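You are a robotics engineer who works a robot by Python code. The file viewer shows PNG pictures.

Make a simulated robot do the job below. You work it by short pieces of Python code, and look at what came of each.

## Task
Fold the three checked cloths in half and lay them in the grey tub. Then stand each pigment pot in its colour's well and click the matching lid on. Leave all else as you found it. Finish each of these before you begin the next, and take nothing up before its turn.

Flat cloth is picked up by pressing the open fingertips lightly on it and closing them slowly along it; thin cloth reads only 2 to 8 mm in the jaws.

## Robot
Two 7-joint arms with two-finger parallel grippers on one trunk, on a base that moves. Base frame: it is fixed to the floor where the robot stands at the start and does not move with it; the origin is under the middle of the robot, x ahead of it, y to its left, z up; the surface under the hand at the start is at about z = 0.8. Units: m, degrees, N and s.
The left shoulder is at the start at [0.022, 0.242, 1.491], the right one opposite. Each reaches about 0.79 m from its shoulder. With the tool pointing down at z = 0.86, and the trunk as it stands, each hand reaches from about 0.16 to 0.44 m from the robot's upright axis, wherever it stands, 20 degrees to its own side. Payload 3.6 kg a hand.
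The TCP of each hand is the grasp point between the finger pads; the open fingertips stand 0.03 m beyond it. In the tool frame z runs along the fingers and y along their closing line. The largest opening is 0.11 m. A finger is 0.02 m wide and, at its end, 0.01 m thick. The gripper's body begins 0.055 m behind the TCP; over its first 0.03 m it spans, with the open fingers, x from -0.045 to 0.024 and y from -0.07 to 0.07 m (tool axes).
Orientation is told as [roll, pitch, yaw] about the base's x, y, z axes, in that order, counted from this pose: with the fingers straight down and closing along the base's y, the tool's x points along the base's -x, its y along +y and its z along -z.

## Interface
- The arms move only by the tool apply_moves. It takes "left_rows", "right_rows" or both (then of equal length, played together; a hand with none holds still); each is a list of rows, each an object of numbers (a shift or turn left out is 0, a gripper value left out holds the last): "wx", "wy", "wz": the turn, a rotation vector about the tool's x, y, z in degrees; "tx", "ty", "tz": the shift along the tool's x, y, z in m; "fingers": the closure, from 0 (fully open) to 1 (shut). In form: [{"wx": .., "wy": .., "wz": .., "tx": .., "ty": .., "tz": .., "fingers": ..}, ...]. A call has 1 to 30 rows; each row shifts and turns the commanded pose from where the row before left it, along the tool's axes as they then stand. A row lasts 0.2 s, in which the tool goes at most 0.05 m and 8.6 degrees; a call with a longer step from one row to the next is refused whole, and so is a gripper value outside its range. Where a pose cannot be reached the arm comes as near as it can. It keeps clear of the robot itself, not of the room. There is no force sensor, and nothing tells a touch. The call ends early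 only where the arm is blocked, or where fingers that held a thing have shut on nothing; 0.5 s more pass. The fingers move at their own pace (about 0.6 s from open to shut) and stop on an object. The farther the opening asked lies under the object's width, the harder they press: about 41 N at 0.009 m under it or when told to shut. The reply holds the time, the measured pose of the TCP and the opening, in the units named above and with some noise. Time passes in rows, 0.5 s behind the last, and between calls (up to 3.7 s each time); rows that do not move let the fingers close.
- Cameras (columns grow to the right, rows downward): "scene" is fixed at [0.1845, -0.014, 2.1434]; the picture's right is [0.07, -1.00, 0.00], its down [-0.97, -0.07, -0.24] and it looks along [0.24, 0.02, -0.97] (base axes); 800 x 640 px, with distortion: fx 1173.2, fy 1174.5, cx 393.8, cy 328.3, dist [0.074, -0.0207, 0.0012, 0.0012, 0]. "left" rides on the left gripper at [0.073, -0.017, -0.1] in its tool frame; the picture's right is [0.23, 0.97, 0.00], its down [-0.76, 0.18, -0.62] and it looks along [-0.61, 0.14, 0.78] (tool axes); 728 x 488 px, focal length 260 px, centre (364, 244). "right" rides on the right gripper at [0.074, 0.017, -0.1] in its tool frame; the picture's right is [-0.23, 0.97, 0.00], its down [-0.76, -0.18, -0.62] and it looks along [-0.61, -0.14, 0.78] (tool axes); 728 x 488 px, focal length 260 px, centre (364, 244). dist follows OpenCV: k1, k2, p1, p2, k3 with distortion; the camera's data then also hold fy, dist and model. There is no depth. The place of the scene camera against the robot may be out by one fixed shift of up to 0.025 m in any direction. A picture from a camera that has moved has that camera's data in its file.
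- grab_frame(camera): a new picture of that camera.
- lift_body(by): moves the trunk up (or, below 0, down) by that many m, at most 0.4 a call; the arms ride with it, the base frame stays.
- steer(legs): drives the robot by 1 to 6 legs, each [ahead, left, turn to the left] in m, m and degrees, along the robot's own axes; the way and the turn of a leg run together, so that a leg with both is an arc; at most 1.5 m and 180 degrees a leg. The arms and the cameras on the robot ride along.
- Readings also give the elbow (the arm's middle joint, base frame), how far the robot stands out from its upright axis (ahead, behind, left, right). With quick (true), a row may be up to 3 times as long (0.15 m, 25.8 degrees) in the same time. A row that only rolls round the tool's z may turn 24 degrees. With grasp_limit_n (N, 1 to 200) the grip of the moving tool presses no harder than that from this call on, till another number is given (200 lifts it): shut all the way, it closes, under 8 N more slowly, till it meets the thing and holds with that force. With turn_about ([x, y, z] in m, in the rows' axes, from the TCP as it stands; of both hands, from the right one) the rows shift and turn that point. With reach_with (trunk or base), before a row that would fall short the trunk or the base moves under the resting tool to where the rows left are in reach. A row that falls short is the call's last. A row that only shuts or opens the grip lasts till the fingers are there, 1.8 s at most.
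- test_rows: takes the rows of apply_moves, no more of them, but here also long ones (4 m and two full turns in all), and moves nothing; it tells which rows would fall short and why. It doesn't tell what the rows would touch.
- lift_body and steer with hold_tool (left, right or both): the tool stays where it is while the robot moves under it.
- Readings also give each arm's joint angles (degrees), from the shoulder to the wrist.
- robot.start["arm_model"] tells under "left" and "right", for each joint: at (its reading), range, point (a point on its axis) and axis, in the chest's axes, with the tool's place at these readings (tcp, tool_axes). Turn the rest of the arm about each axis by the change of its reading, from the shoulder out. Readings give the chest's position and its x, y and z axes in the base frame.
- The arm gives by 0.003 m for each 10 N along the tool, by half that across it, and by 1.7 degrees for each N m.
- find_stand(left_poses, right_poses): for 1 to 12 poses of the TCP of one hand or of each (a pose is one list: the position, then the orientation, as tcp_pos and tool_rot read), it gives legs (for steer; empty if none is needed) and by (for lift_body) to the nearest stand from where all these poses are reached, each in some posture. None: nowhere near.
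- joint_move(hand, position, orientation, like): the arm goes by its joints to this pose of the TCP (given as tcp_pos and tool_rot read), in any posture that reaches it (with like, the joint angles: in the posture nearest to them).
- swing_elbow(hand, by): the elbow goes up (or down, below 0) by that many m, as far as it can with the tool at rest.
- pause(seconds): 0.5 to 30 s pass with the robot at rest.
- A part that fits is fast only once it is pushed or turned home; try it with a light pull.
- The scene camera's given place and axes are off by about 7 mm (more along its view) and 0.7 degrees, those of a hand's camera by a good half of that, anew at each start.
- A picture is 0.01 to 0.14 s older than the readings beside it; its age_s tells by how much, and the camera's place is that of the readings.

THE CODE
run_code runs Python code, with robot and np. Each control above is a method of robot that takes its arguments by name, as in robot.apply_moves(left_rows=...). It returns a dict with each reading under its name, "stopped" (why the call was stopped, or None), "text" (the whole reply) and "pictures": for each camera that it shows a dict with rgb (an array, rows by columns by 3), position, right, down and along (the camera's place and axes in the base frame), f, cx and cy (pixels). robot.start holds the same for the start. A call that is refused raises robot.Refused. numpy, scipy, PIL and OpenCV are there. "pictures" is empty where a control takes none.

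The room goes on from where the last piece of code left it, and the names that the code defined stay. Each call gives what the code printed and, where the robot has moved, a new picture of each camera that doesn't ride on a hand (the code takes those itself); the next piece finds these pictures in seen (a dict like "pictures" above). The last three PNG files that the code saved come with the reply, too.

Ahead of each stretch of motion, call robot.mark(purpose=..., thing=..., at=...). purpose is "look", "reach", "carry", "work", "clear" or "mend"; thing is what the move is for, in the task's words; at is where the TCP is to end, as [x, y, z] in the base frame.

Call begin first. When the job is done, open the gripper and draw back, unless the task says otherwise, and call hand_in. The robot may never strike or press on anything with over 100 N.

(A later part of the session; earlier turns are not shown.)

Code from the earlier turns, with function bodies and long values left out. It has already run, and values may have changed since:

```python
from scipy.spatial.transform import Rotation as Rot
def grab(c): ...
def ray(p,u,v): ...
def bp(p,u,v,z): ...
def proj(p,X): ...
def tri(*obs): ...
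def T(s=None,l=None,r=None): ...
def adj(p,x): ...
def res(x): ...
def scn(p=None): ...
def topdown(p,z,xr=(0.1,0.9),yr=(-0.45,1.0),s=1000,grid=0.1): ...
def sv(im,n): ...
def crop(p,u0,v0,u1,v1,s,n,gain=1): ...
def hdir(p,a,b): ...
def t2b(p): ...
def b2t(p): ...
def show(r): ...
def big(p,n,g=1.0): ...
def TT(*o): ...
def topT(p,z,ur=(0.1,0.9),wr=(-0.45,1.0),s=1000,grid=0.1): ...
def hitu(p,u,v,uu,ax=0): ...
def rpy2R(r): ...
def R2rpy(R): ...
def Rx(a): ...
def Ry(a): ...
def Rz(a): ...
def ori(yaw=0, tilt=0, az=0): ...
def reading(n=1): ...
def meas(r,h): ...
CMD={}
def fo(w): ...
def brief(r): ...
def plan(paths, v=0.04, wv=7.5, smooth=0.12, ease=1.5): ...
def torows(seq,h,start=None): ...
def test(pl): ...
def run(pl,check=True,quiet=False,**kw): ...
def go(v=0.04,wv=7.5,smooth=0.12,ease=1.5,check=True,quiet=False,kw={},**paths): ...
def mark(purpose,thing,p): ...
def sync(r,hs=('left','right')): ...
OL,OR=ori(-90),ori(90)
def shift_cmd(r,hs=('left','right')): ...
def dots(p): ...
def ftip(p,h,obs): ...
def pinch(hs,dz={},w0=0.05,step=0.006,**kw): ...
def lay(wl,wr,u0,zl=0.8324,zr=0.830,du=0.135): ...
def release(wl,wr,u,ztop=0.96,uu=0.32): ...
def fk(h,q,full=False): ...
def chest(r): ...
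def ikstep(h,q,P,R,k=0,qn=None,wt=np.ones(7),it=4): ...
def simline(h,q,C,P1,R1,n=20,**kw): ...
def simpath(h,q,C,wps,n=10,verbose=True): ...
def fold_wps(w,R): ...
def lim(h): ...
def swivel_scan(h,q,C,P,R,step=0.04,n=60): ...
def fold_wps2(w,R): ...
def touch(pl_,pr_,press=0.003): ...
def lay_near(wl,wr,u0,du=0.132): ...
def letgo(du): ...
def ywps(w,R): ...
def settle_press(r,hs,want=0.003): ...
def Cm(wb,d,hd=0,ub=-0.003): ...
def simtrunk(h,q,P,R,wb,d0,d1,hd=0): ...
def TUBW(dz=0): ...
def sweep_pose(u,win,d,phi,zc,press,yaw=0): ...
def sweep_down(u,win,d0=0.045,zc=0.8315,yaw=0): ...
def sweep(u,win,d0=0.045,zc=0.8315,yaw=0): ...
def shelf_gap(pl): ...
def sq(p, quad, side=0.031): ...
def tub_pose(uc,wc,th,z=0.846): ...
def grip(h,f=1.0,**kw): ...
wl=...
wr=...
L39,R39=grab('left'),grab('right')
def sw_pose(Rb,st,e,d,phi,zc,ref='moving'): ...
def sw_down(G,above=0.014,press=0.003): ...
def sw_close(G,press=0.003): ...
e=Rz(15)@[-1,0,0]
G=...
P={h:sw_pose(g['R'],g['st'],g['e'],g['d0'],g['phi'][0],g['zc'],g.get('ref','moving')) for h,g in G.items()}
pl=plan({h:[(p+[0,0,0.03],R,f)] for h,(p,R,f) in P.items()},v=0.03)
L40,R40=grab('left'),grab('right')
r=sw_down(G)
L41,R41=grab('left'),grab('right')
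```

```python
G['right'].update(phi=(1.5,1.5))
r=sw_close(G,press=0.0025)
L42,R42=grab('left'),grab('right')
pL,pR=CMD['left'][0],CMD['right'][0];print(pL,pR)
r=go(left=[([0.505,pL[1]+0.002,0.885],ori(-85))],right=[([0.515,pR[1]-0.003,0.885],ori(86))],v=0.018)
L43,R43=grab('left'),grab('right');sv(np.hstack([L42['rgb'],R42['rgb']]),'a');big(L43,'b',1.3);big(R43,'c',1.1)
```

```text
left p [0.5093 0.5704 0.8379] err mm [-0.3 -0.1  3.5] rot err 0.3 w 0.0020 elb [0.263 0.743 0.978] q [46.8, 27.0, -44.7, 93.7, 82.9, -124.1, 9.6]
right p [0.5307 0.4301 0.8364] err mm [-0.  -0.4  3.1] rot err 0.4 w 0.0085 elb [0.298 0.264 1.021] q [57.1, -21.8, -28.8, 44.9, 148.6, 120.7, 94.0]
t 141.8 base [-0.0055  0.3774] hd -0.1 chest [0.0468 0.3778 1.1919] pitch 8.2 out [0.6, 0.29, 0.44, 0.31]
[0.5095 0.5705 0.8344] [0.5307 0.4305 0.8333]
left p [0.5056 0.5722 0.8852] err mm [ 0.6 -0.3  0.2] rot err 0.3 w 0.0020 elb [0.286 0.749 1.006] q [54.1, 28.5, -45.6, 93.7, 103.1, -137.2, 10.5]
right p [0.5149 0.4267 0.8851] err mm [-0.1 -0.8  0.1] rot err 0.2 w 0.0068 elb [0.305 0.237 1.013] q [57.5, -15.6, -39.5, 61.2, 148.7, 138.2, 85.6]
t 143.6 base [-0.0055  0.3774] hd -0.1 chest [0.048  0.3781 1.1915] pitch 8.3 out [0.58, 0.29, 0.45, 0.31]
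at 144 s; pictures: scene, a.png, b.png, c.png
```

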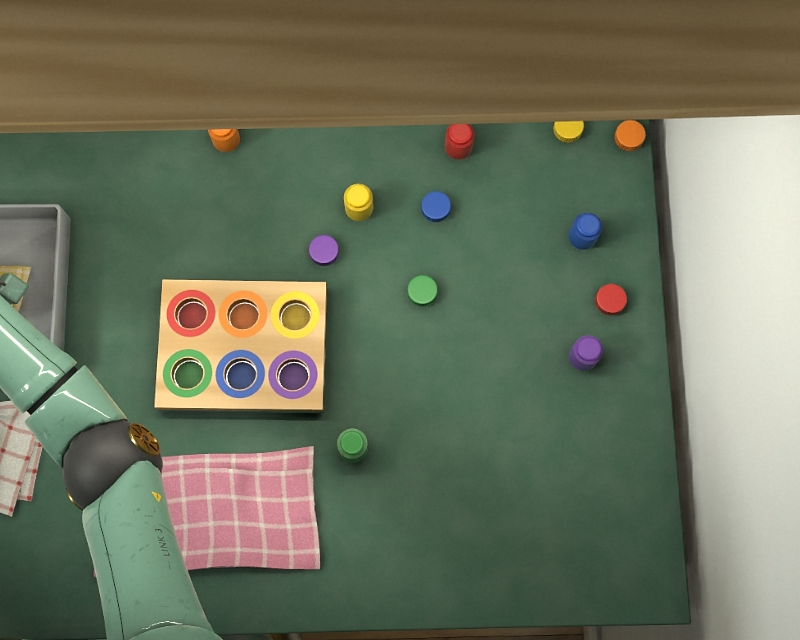

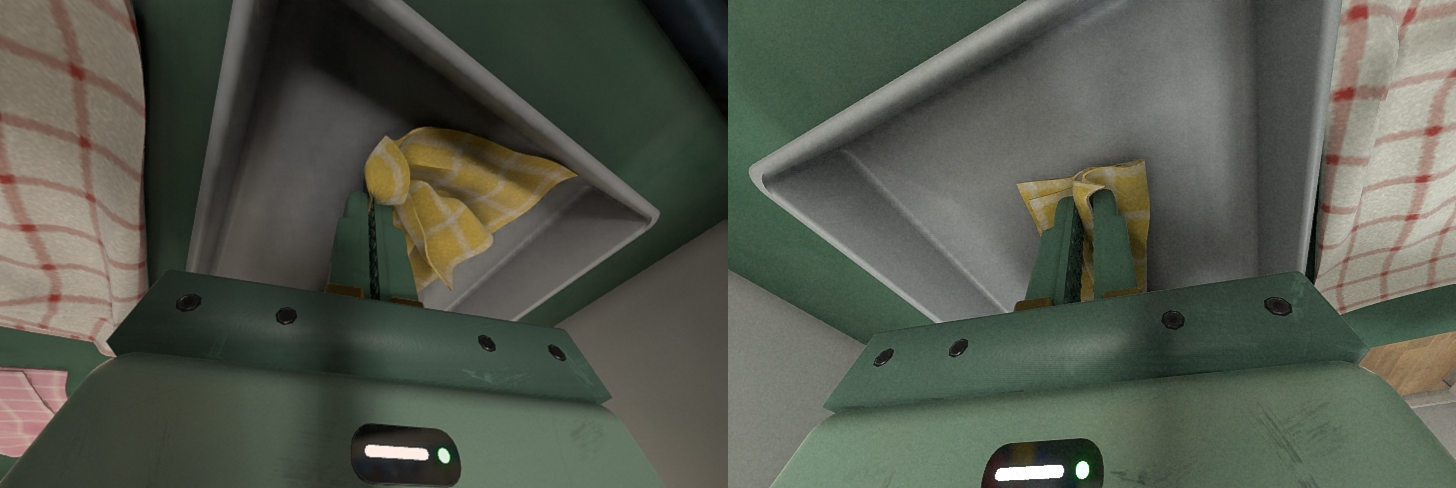

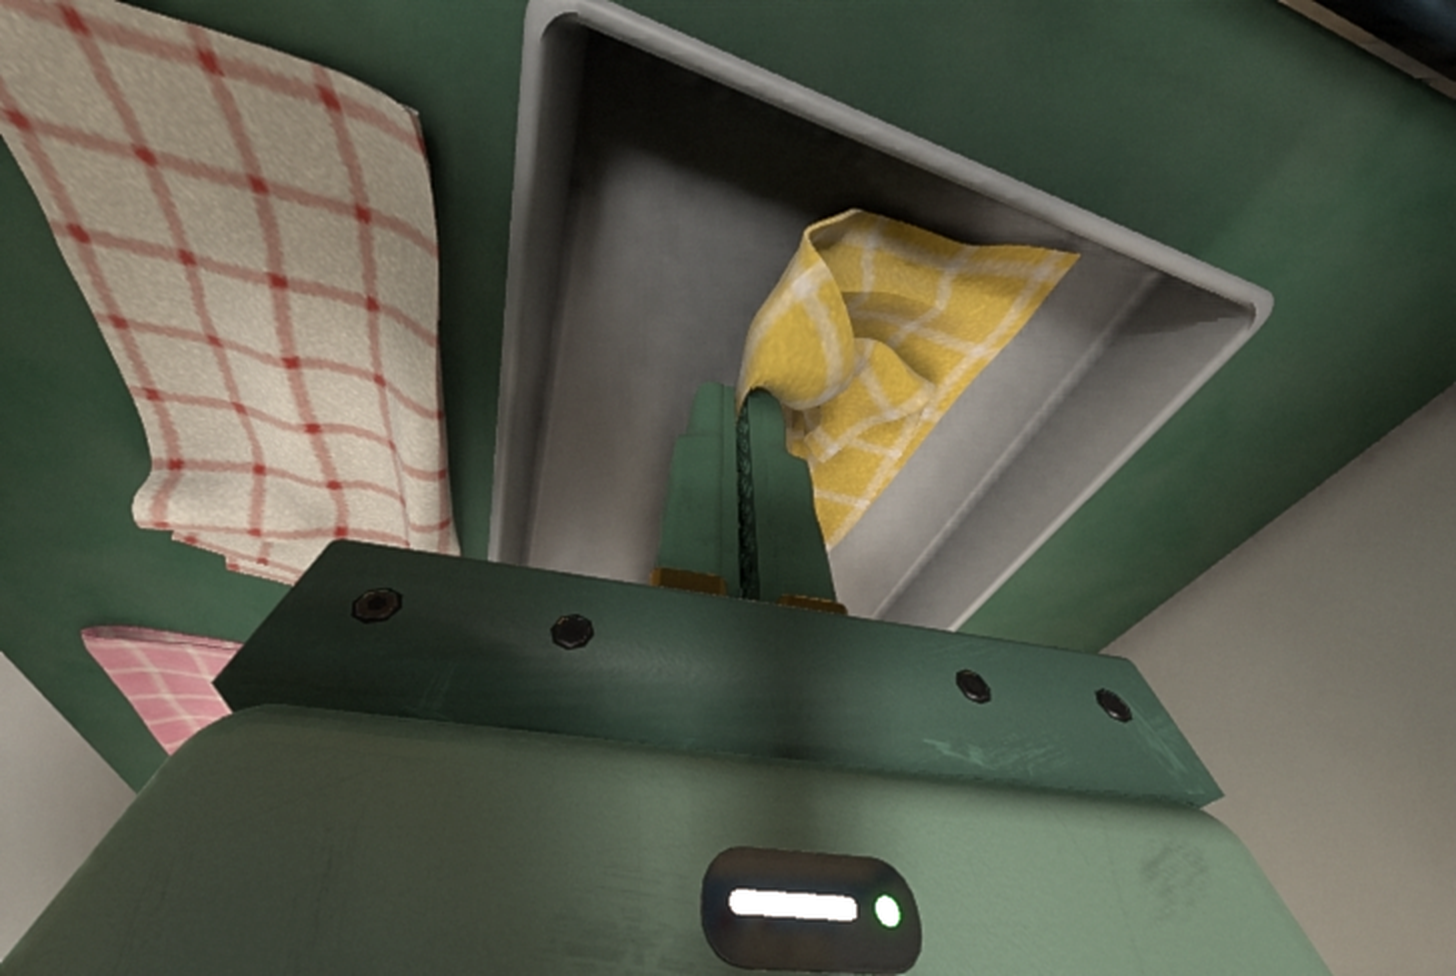

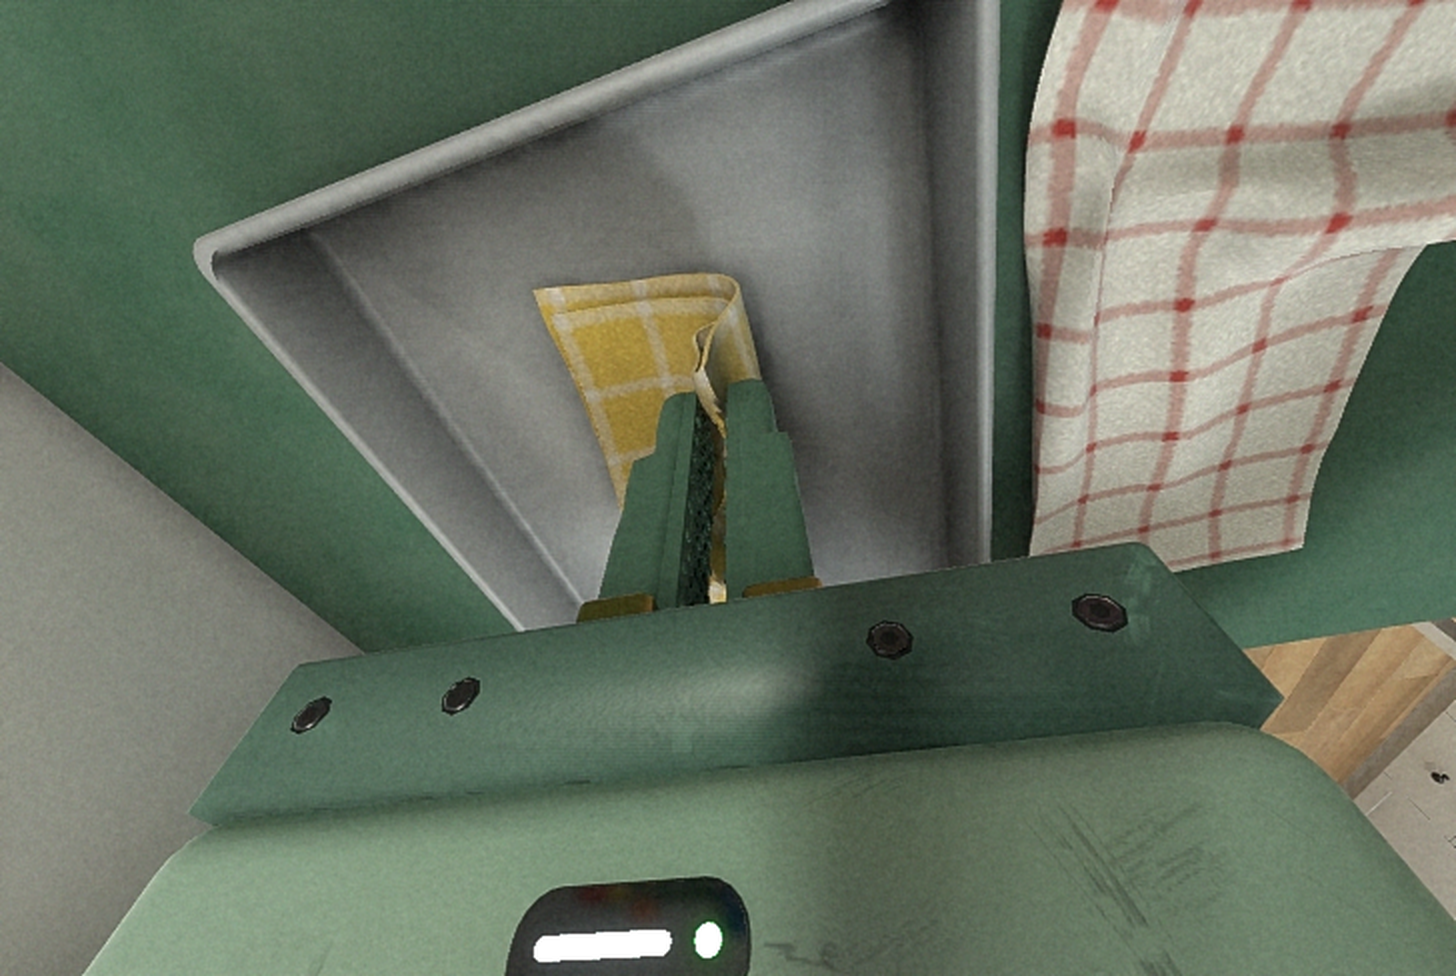

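```python
pl=plan({'left':[([0.49,0.576,0.94],ori(-90,6)),([0.465,0.579,0.975],ori(-90,12))],'right':[([0.492,0.42,0.938],ori(90,6)),([0.465,0.416,0.973],ori(90,12))]},v=0.02);print(test(pl))
r=run(pl)
L44,R44=grab('left'),grab('right');big(L44,'a',1.3);big(R44,'b',1.1)
```

```text
every row is in reach
left p [0.4647 0.5782 0.9755] err mm [-0.3 -0.8  0.5] rot err 0.2 w 0.0020 elb [0.28  0.802 1.048] q [60.1, 39.9, -48.0, 117.9, 113.0, -140.6, 23.0]
right p [0.4641 0.4155 0.973 ] err mm [-0.9 -0.5  0. ] rot err 0.2 w 0.0068 elb [0.328 0.177 1.023] q [62.9, -3.4, -55.0, 93.2, 144.8, 161.8, 84.4]
t 145.7 base [-0.0055  0.3774] hd -0.1 chest [0.0478 0.378  1.1917] pitch 8.3 out [0.51, 0.29, 0.5, 0.3]
at 146 s; pictures: scene, a.png, b.png
```

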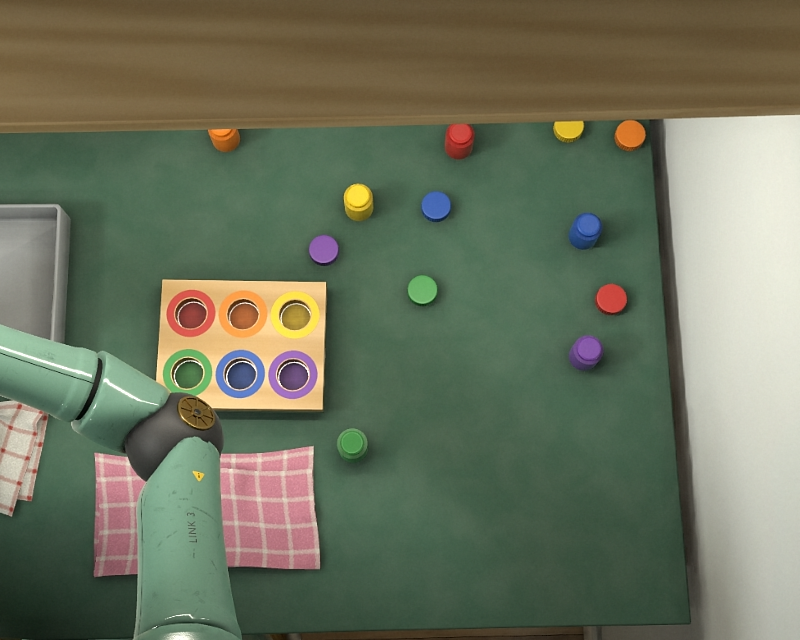

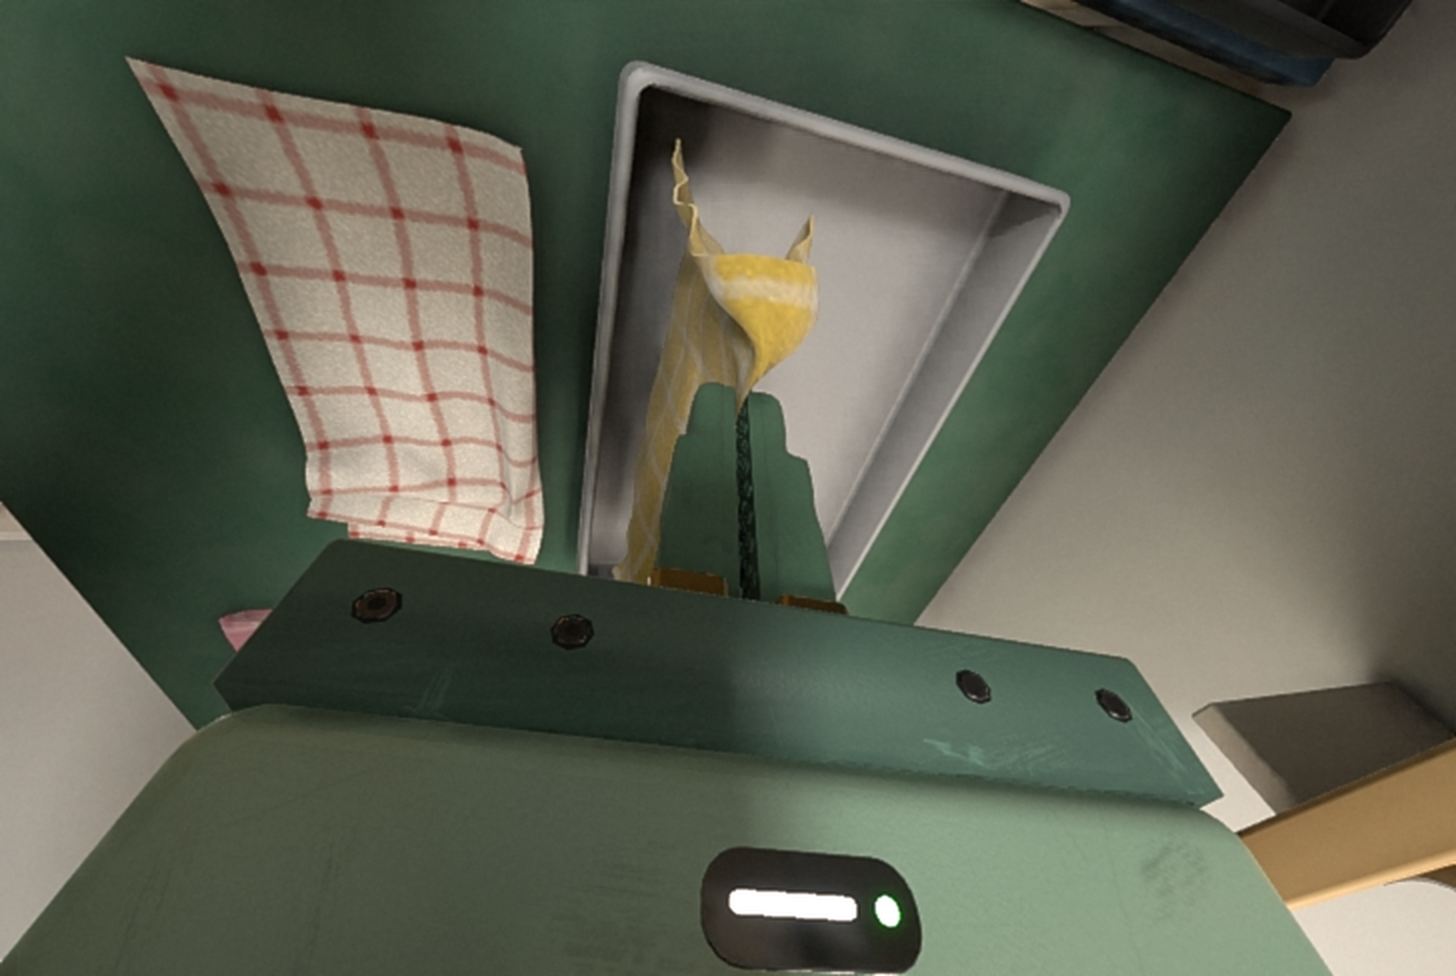

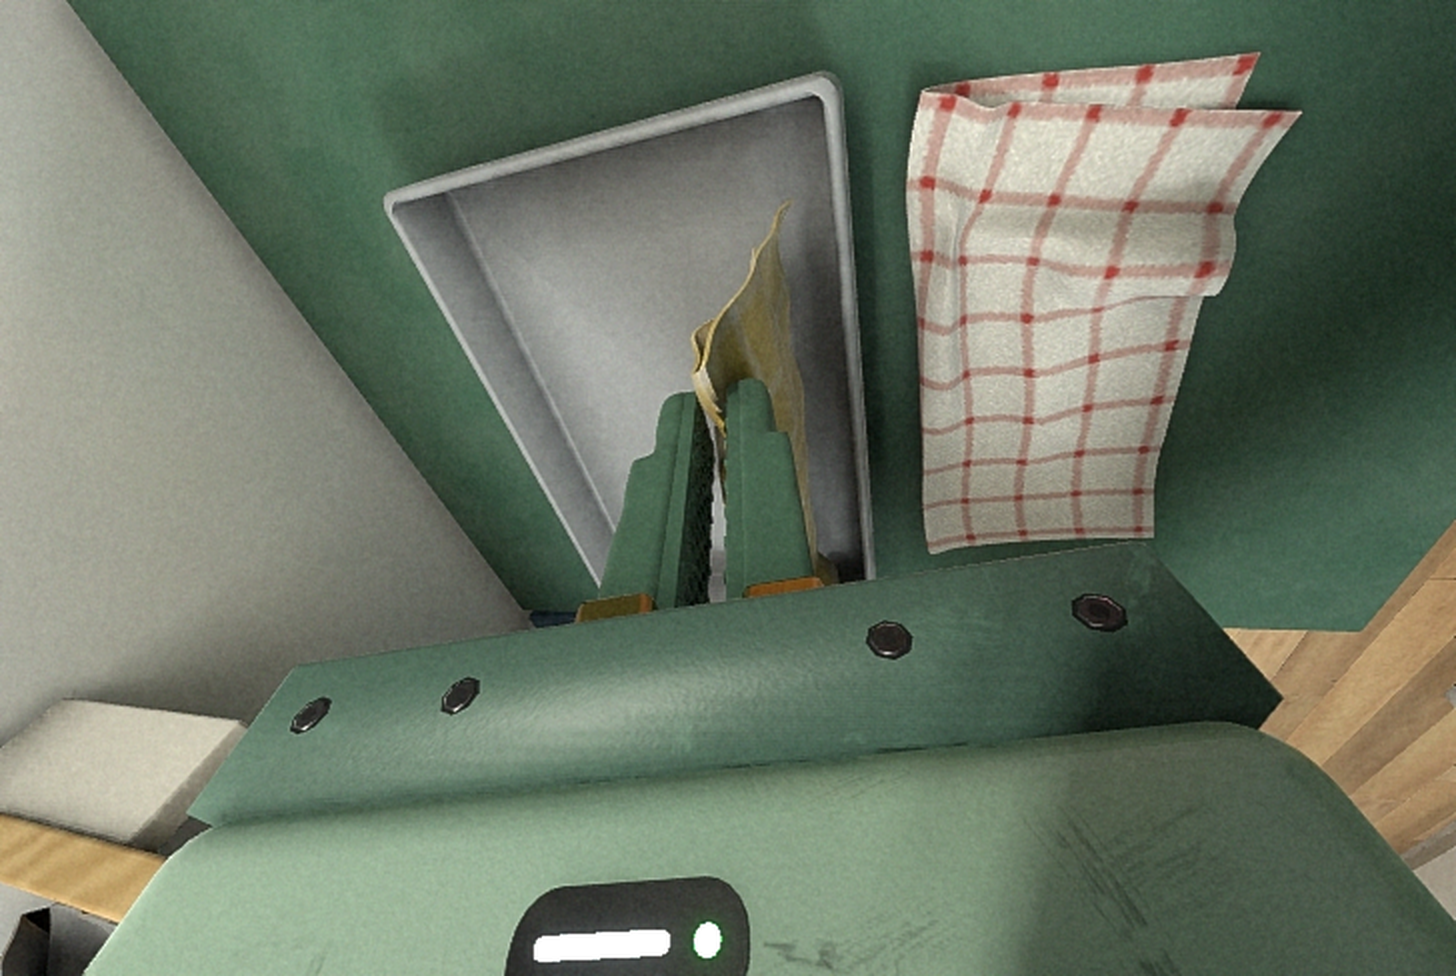

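```python
def two(pts,wl,wr,**k):
    return plan({'left':[([u,wl,z+0.001],ori(-90,t)) for u,z,t in pts],'right':[([u,wr,z-0.001],ori(90,t)) for u,z,t in pts]},**k)
def INLAY(dz=0,uend=0.572): return [(0.44,0.95,16),(0.49,0.915+dz/2,20),(0.535,0.87+dz,23),(uend-0.012,0.85+dz,25),(uend,0.843+dz,25)]
pl=two([(0.43,0.985,14),(0.385,0.98,15),(0.39,0.96,15)]+INLAY(),0.574,0.404,v=[0.025,0.025,0.02]+[0.018]*5,smooth=0.03);print(test(pl),shelf_gap(pl))
r=run(pl)
L45,R45=grab('left'),grab('right');big(L45,'a',1.3);big(R45,'b',1.1)
```

```text
every row is in reach ((np.float64(0.04987721877581691), array([0.4917, 0.574 , 1.0162])), np.float64(0.02191771416189209))
left p [0.572  0.573  0.8449] err mm [ 0.  -1.   0.9] rot err 0.2 w 0.0020 elb [0.26  0.74  0.973] q [45.4, 26.4, -42.6, 91.8, 59.0, -100.8, -20.0]
right p [0.5705 0.4036 0.8422] err mm [-1.5 -0.4  0.2] rot err 0.3 w 0.0068 elb [0.274 0.216 0.969] q [47.3, -11.6, -39.7, 67.8, 148.1, 103.8, 98.4]
t 151.3 base [-0.0056  0.3774] hd -0.1 chest [0.0479 0.378  1.1919] pitch 8.3 out [0.6, 0.29, 0.44, 0.3]
at 151 s; pictures: scene, a.png, b.png
```

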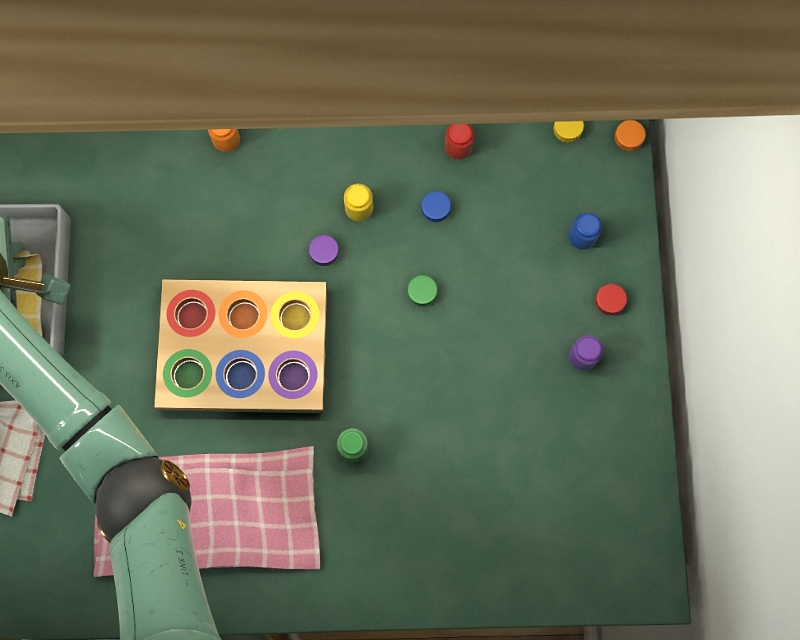

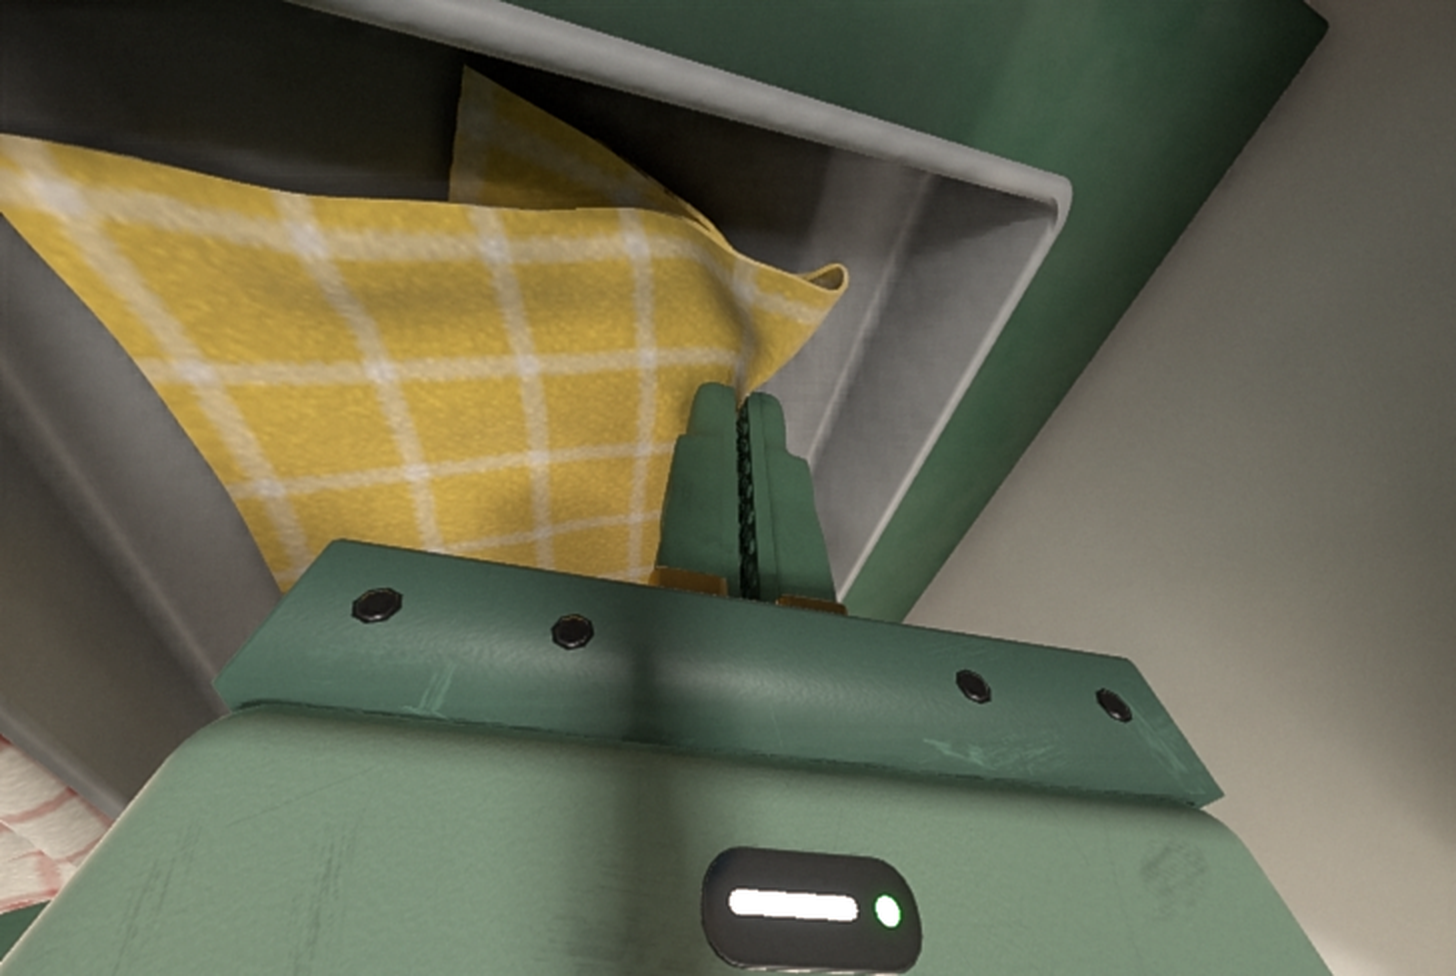

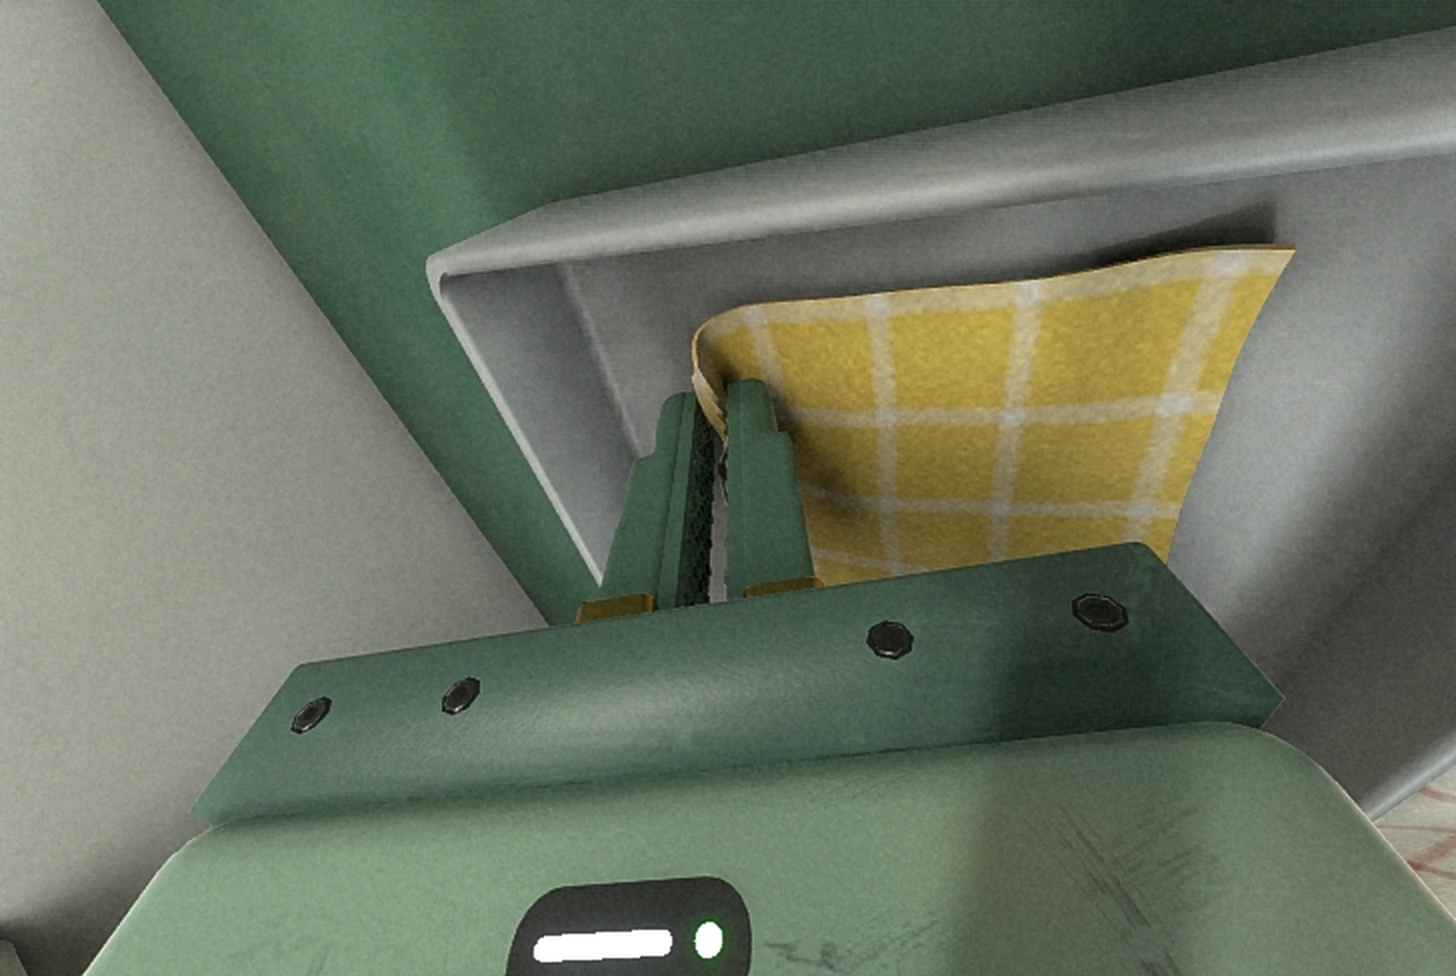

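```python
for n,uv in[('bottom corner',(465,65)),('bottom free edge',(450,200)),('bottom side',(700,222)),('fold corner',(848,275)),('top corner~',(0,133)),('mid stripe',(745,280)),('top free',(235,495))]: print(n,[np.round(hitu(L45,uv[0]/2,uv[1]/2,z,2),3) for z in(0.806,0.82)])
print([np.round(hitu(R45,uv[0]/2,uv[1]/2,0.808,2),3) for uv in[(1295,248),(1170,560)]])
crop(L45,150,0,500,220,4,'a',2.2)
```

```text
bottom corner [array([0.523, 0.637, 0.806]), array([0.522, 0.638, 0.82 ])]
bottom free edge [array([0.519, 0.615, 0.806]), array([0.518, 0.619, 0.82 ])]
bottom side [array([0.571, 0.618, 0.806]), array([0.565, 0.621, 0.82 ])]
fold corner [array([0.62 , 0.61 , 0.806]), array([0.608, 0.614, 0.82 ])]
top corner~ [array([0.462, 0.616, 0.806]), array([0.468, 0.62 , 0.82 ])]
mid stripe [array([0.587, 0.606, 0.806]), array([0.579, 0.61 , 0.82 ])]
top free [array([0.469, 0.546, 0.806]), array([0.474, 0.558, 0.82 ])]
[array([0.474, 0.372, 0.808]), array([0.473, 0.448, 0.808])]
at 151 s; pictures: a.png
```

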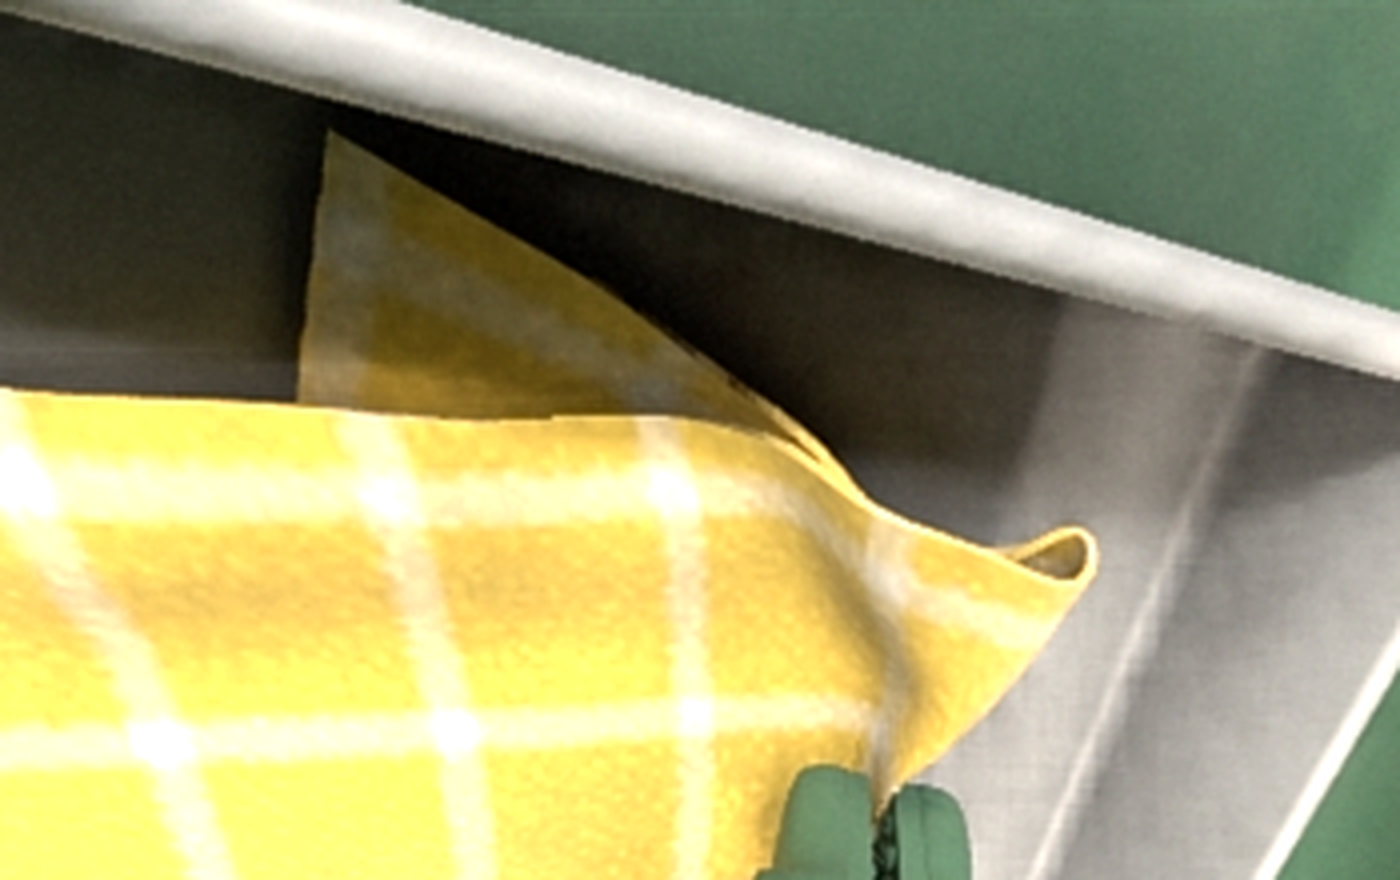

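```python
pl=two([(0.54,0.885,22),(0.485,0.95,18),(0.44,0.985,15),(0.385,0.98,15),(0.39,0.96,15),(0.44,0.94,14),(0.485,0.895,12),(0.515,0.855,10),(0.525,0.844,10)],0.572,0.402,v=[0.028]*4+[0.02]*5,smooth=0.03);print(test(pl),shelf_gap(pl))
r=run(pl)
L46=grab('left')
p0=CMD['left'][0]
r=go(left=[(p0+[0.005,0,0.002],None,fo(0.025))],v=0.003,ease=0.5,quiet=True)
r=go(left=[([0.522,0.578,0.875],ori(-90,3),fo(0.04))],v=0.02)
L47=grab('left');crop(L46,150,40,560,330,3,'a',1.3);crop(L47,150,40,560,330,3,'b',1.3)
sv(topT(L47,0.812,ur=(0.40,0.60),wr=(0.50,0.66),s=5000,grid=0.02),'c')
```

```text
every row is in reach ((np.float64(0.04525009275864349), array([0.492 , 0.572 , 1.0321])), np.float64(0.029307891643115726))
left p [0.5255 0.5709 0.8452] err mm [ 0.5 -1.1  0.2] rot err 0.1 w 0.0020 elb [0.261 0.736 0.971] q [45.5, 25.4, -40.3, 93.5, 78.5, -122.2, -9.7]
right p [0.5235 0.4017 0.8428] err mm [-1.5 -0.3 -0.2] rot err 0.1 w 0.0068 elb [0.275 0.218 0.969] q [47.5, -11.9, -38.5, 70.3, 146.0, 124.6, 86.9]
t 155.9 base [-0.0056  0.3774] hd -0.1 chest [0.048  0.3781 1.1911] pitch 8.3 out [0.58, 0.29, 0.43, 0.3]
left p [0.5226 0.5773 0.8754] err mm [ 0.6 -0.7  0.4] rot err 0.1 w 0.0398 elb [0.283 0.739 0.994] q [51.8, 26.2, -41.6, 90.9, 95.2, -134.5, -1.1]
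right p [0.5237 0.4016 0.8427] err mm [-1.3 -0.4 -0.3] rot err 0.1 w 0.0068 elb [0.275 0.217 0.969] q [47.5, -11.9, -38.6, 70.4, 145.9, 124.6, 86.9]
t 157.7 base [-0.0055  0.3774] hd -0.1 chest [0.0482 0.378  1.1911] pitch 8.3 out [0.58, 0.29, 0.44, 0.3]
at 158 s; pictures: scene, a.png, b.png, c.png
```

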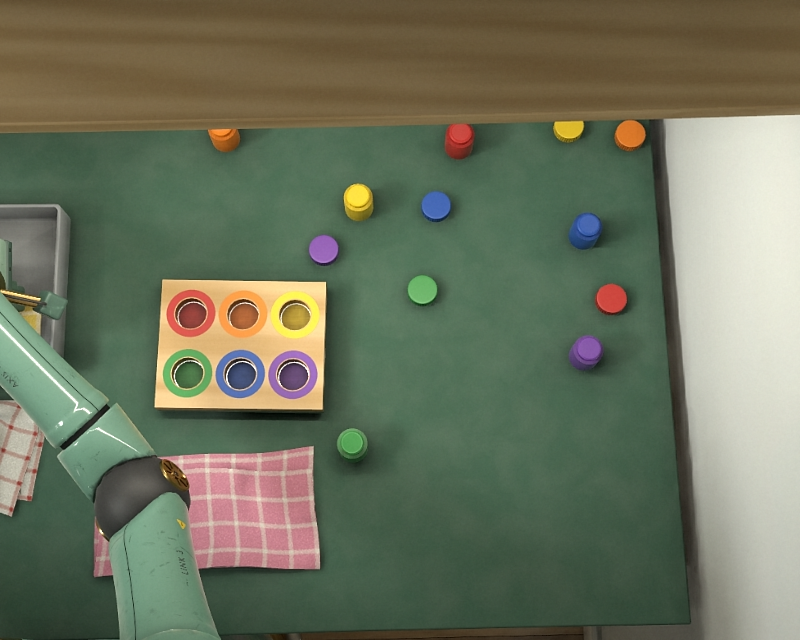

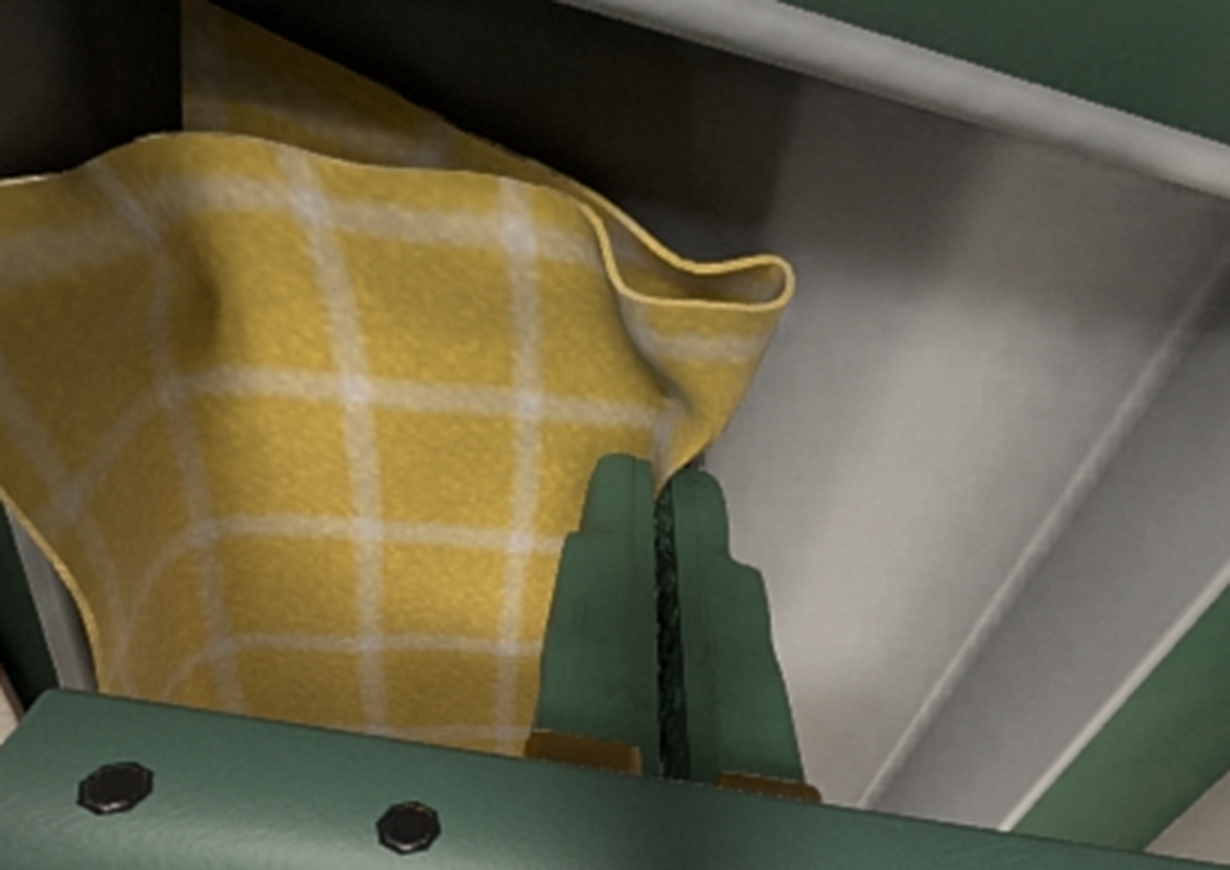

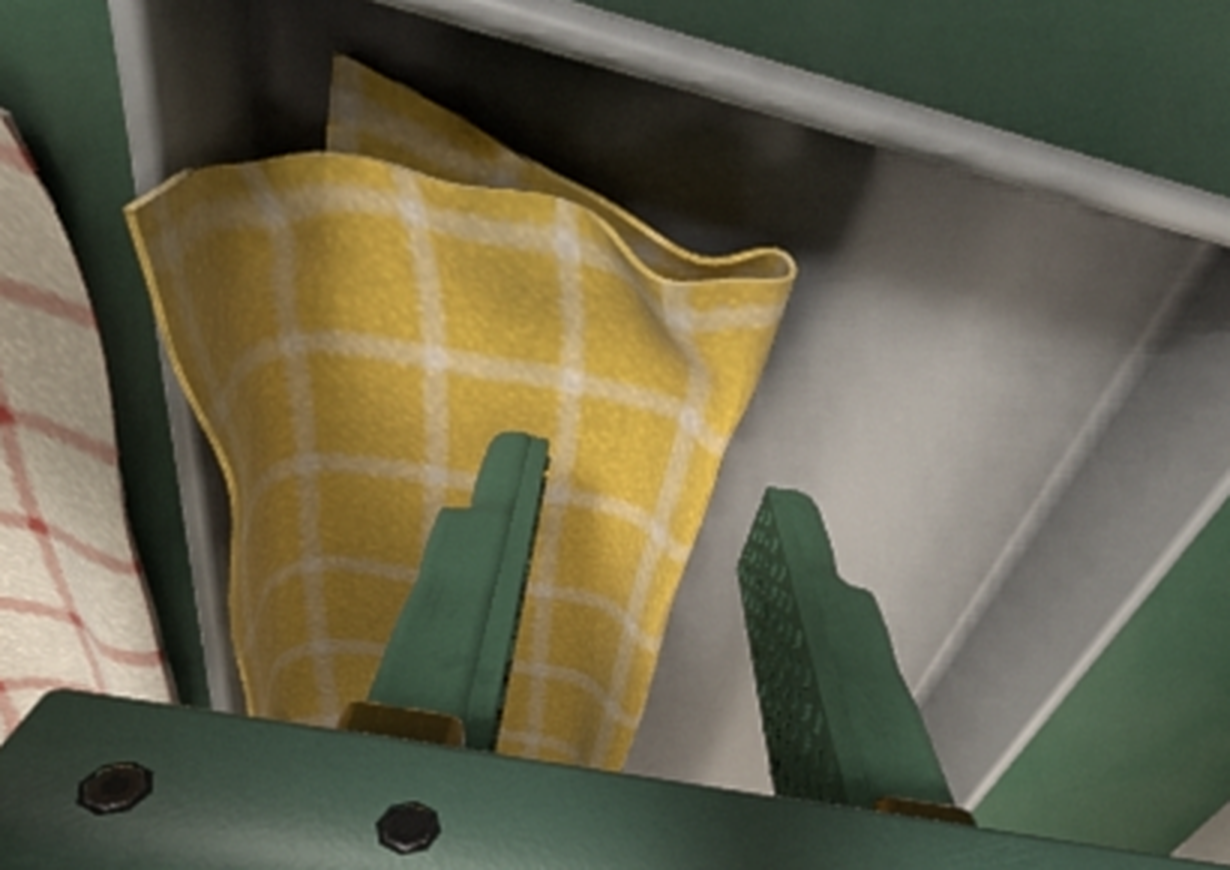

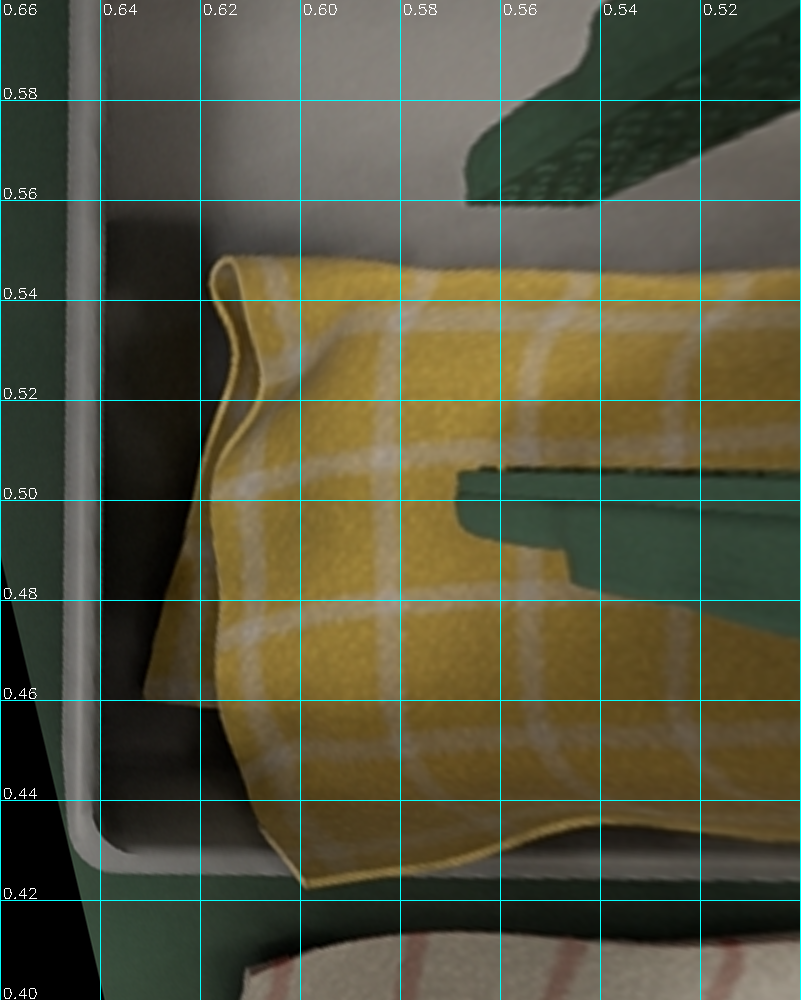

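```python
G={'left':dict(R=OL,st=(0.549,0.583),e=(-1,0),d0=0.038,phi=(1.5,5),zc=0.8364)}
r=sw_down(G);L48=grab('left')
r=sw_close(G);L49=grab('left')
crop(L48,200,60,520,330,4,'a',1.3);crop(L49,200,60,520,330,4,'b',1.3)
```

```text
left p [0.5294 0.5827 0.8386] err mm [ 0.2 -0.3  4.6] rot err 0.4 w 0.0367 elb [0.28  0.727 0.984] q [49.8, 23.8, -40.7, 83.5, 87.8, -128.0, -10.2]
right p [0.5232 0.4014 0.8429] err mm [-1.8 -0.6 -0.1] rot err 0.2 w 0.0068 elb [0.275 0.218 0.97 ] q [47.5, -11.9, -38.5, 70.2, 146.0, 124.4, 86.9]
t 159.0 base [-0.0056  0.3774] hd -0.1 chest [0.0469 0.3779 1.1912] pitch 8.2 out [0.59, 0.29, 0.43, 0.3]
{'left': np.float64(0.838)}
left p [0.544  0.5815 0.8389] err mm [-0.3 -1.5  3.5] rot err 0.5 w 0.0020 elb [0.279 0.722 0.981] q [49.2, 22.6, -38.9, 82.7, 81.7, -123.7, -14.8]
right p [0.5233 0.4016 0.8429] err mm [-1.7 -0.4 -0.1] rot err 0.2 w 0.0068 elb [0.275 0.218 0.97 ] q [47.4, -12.0, -38.4, 70.1, 146.0, 124.3, 87.0]
t 160.8 base [-0.0055  0.3774] hd -0.1 chest [0.0469 0.3779 1.1916] pitch 8.2 out [0.6, 0.29, 0.42, 0.3]
at 161 s; pictures: scene, a.png, b.png
```

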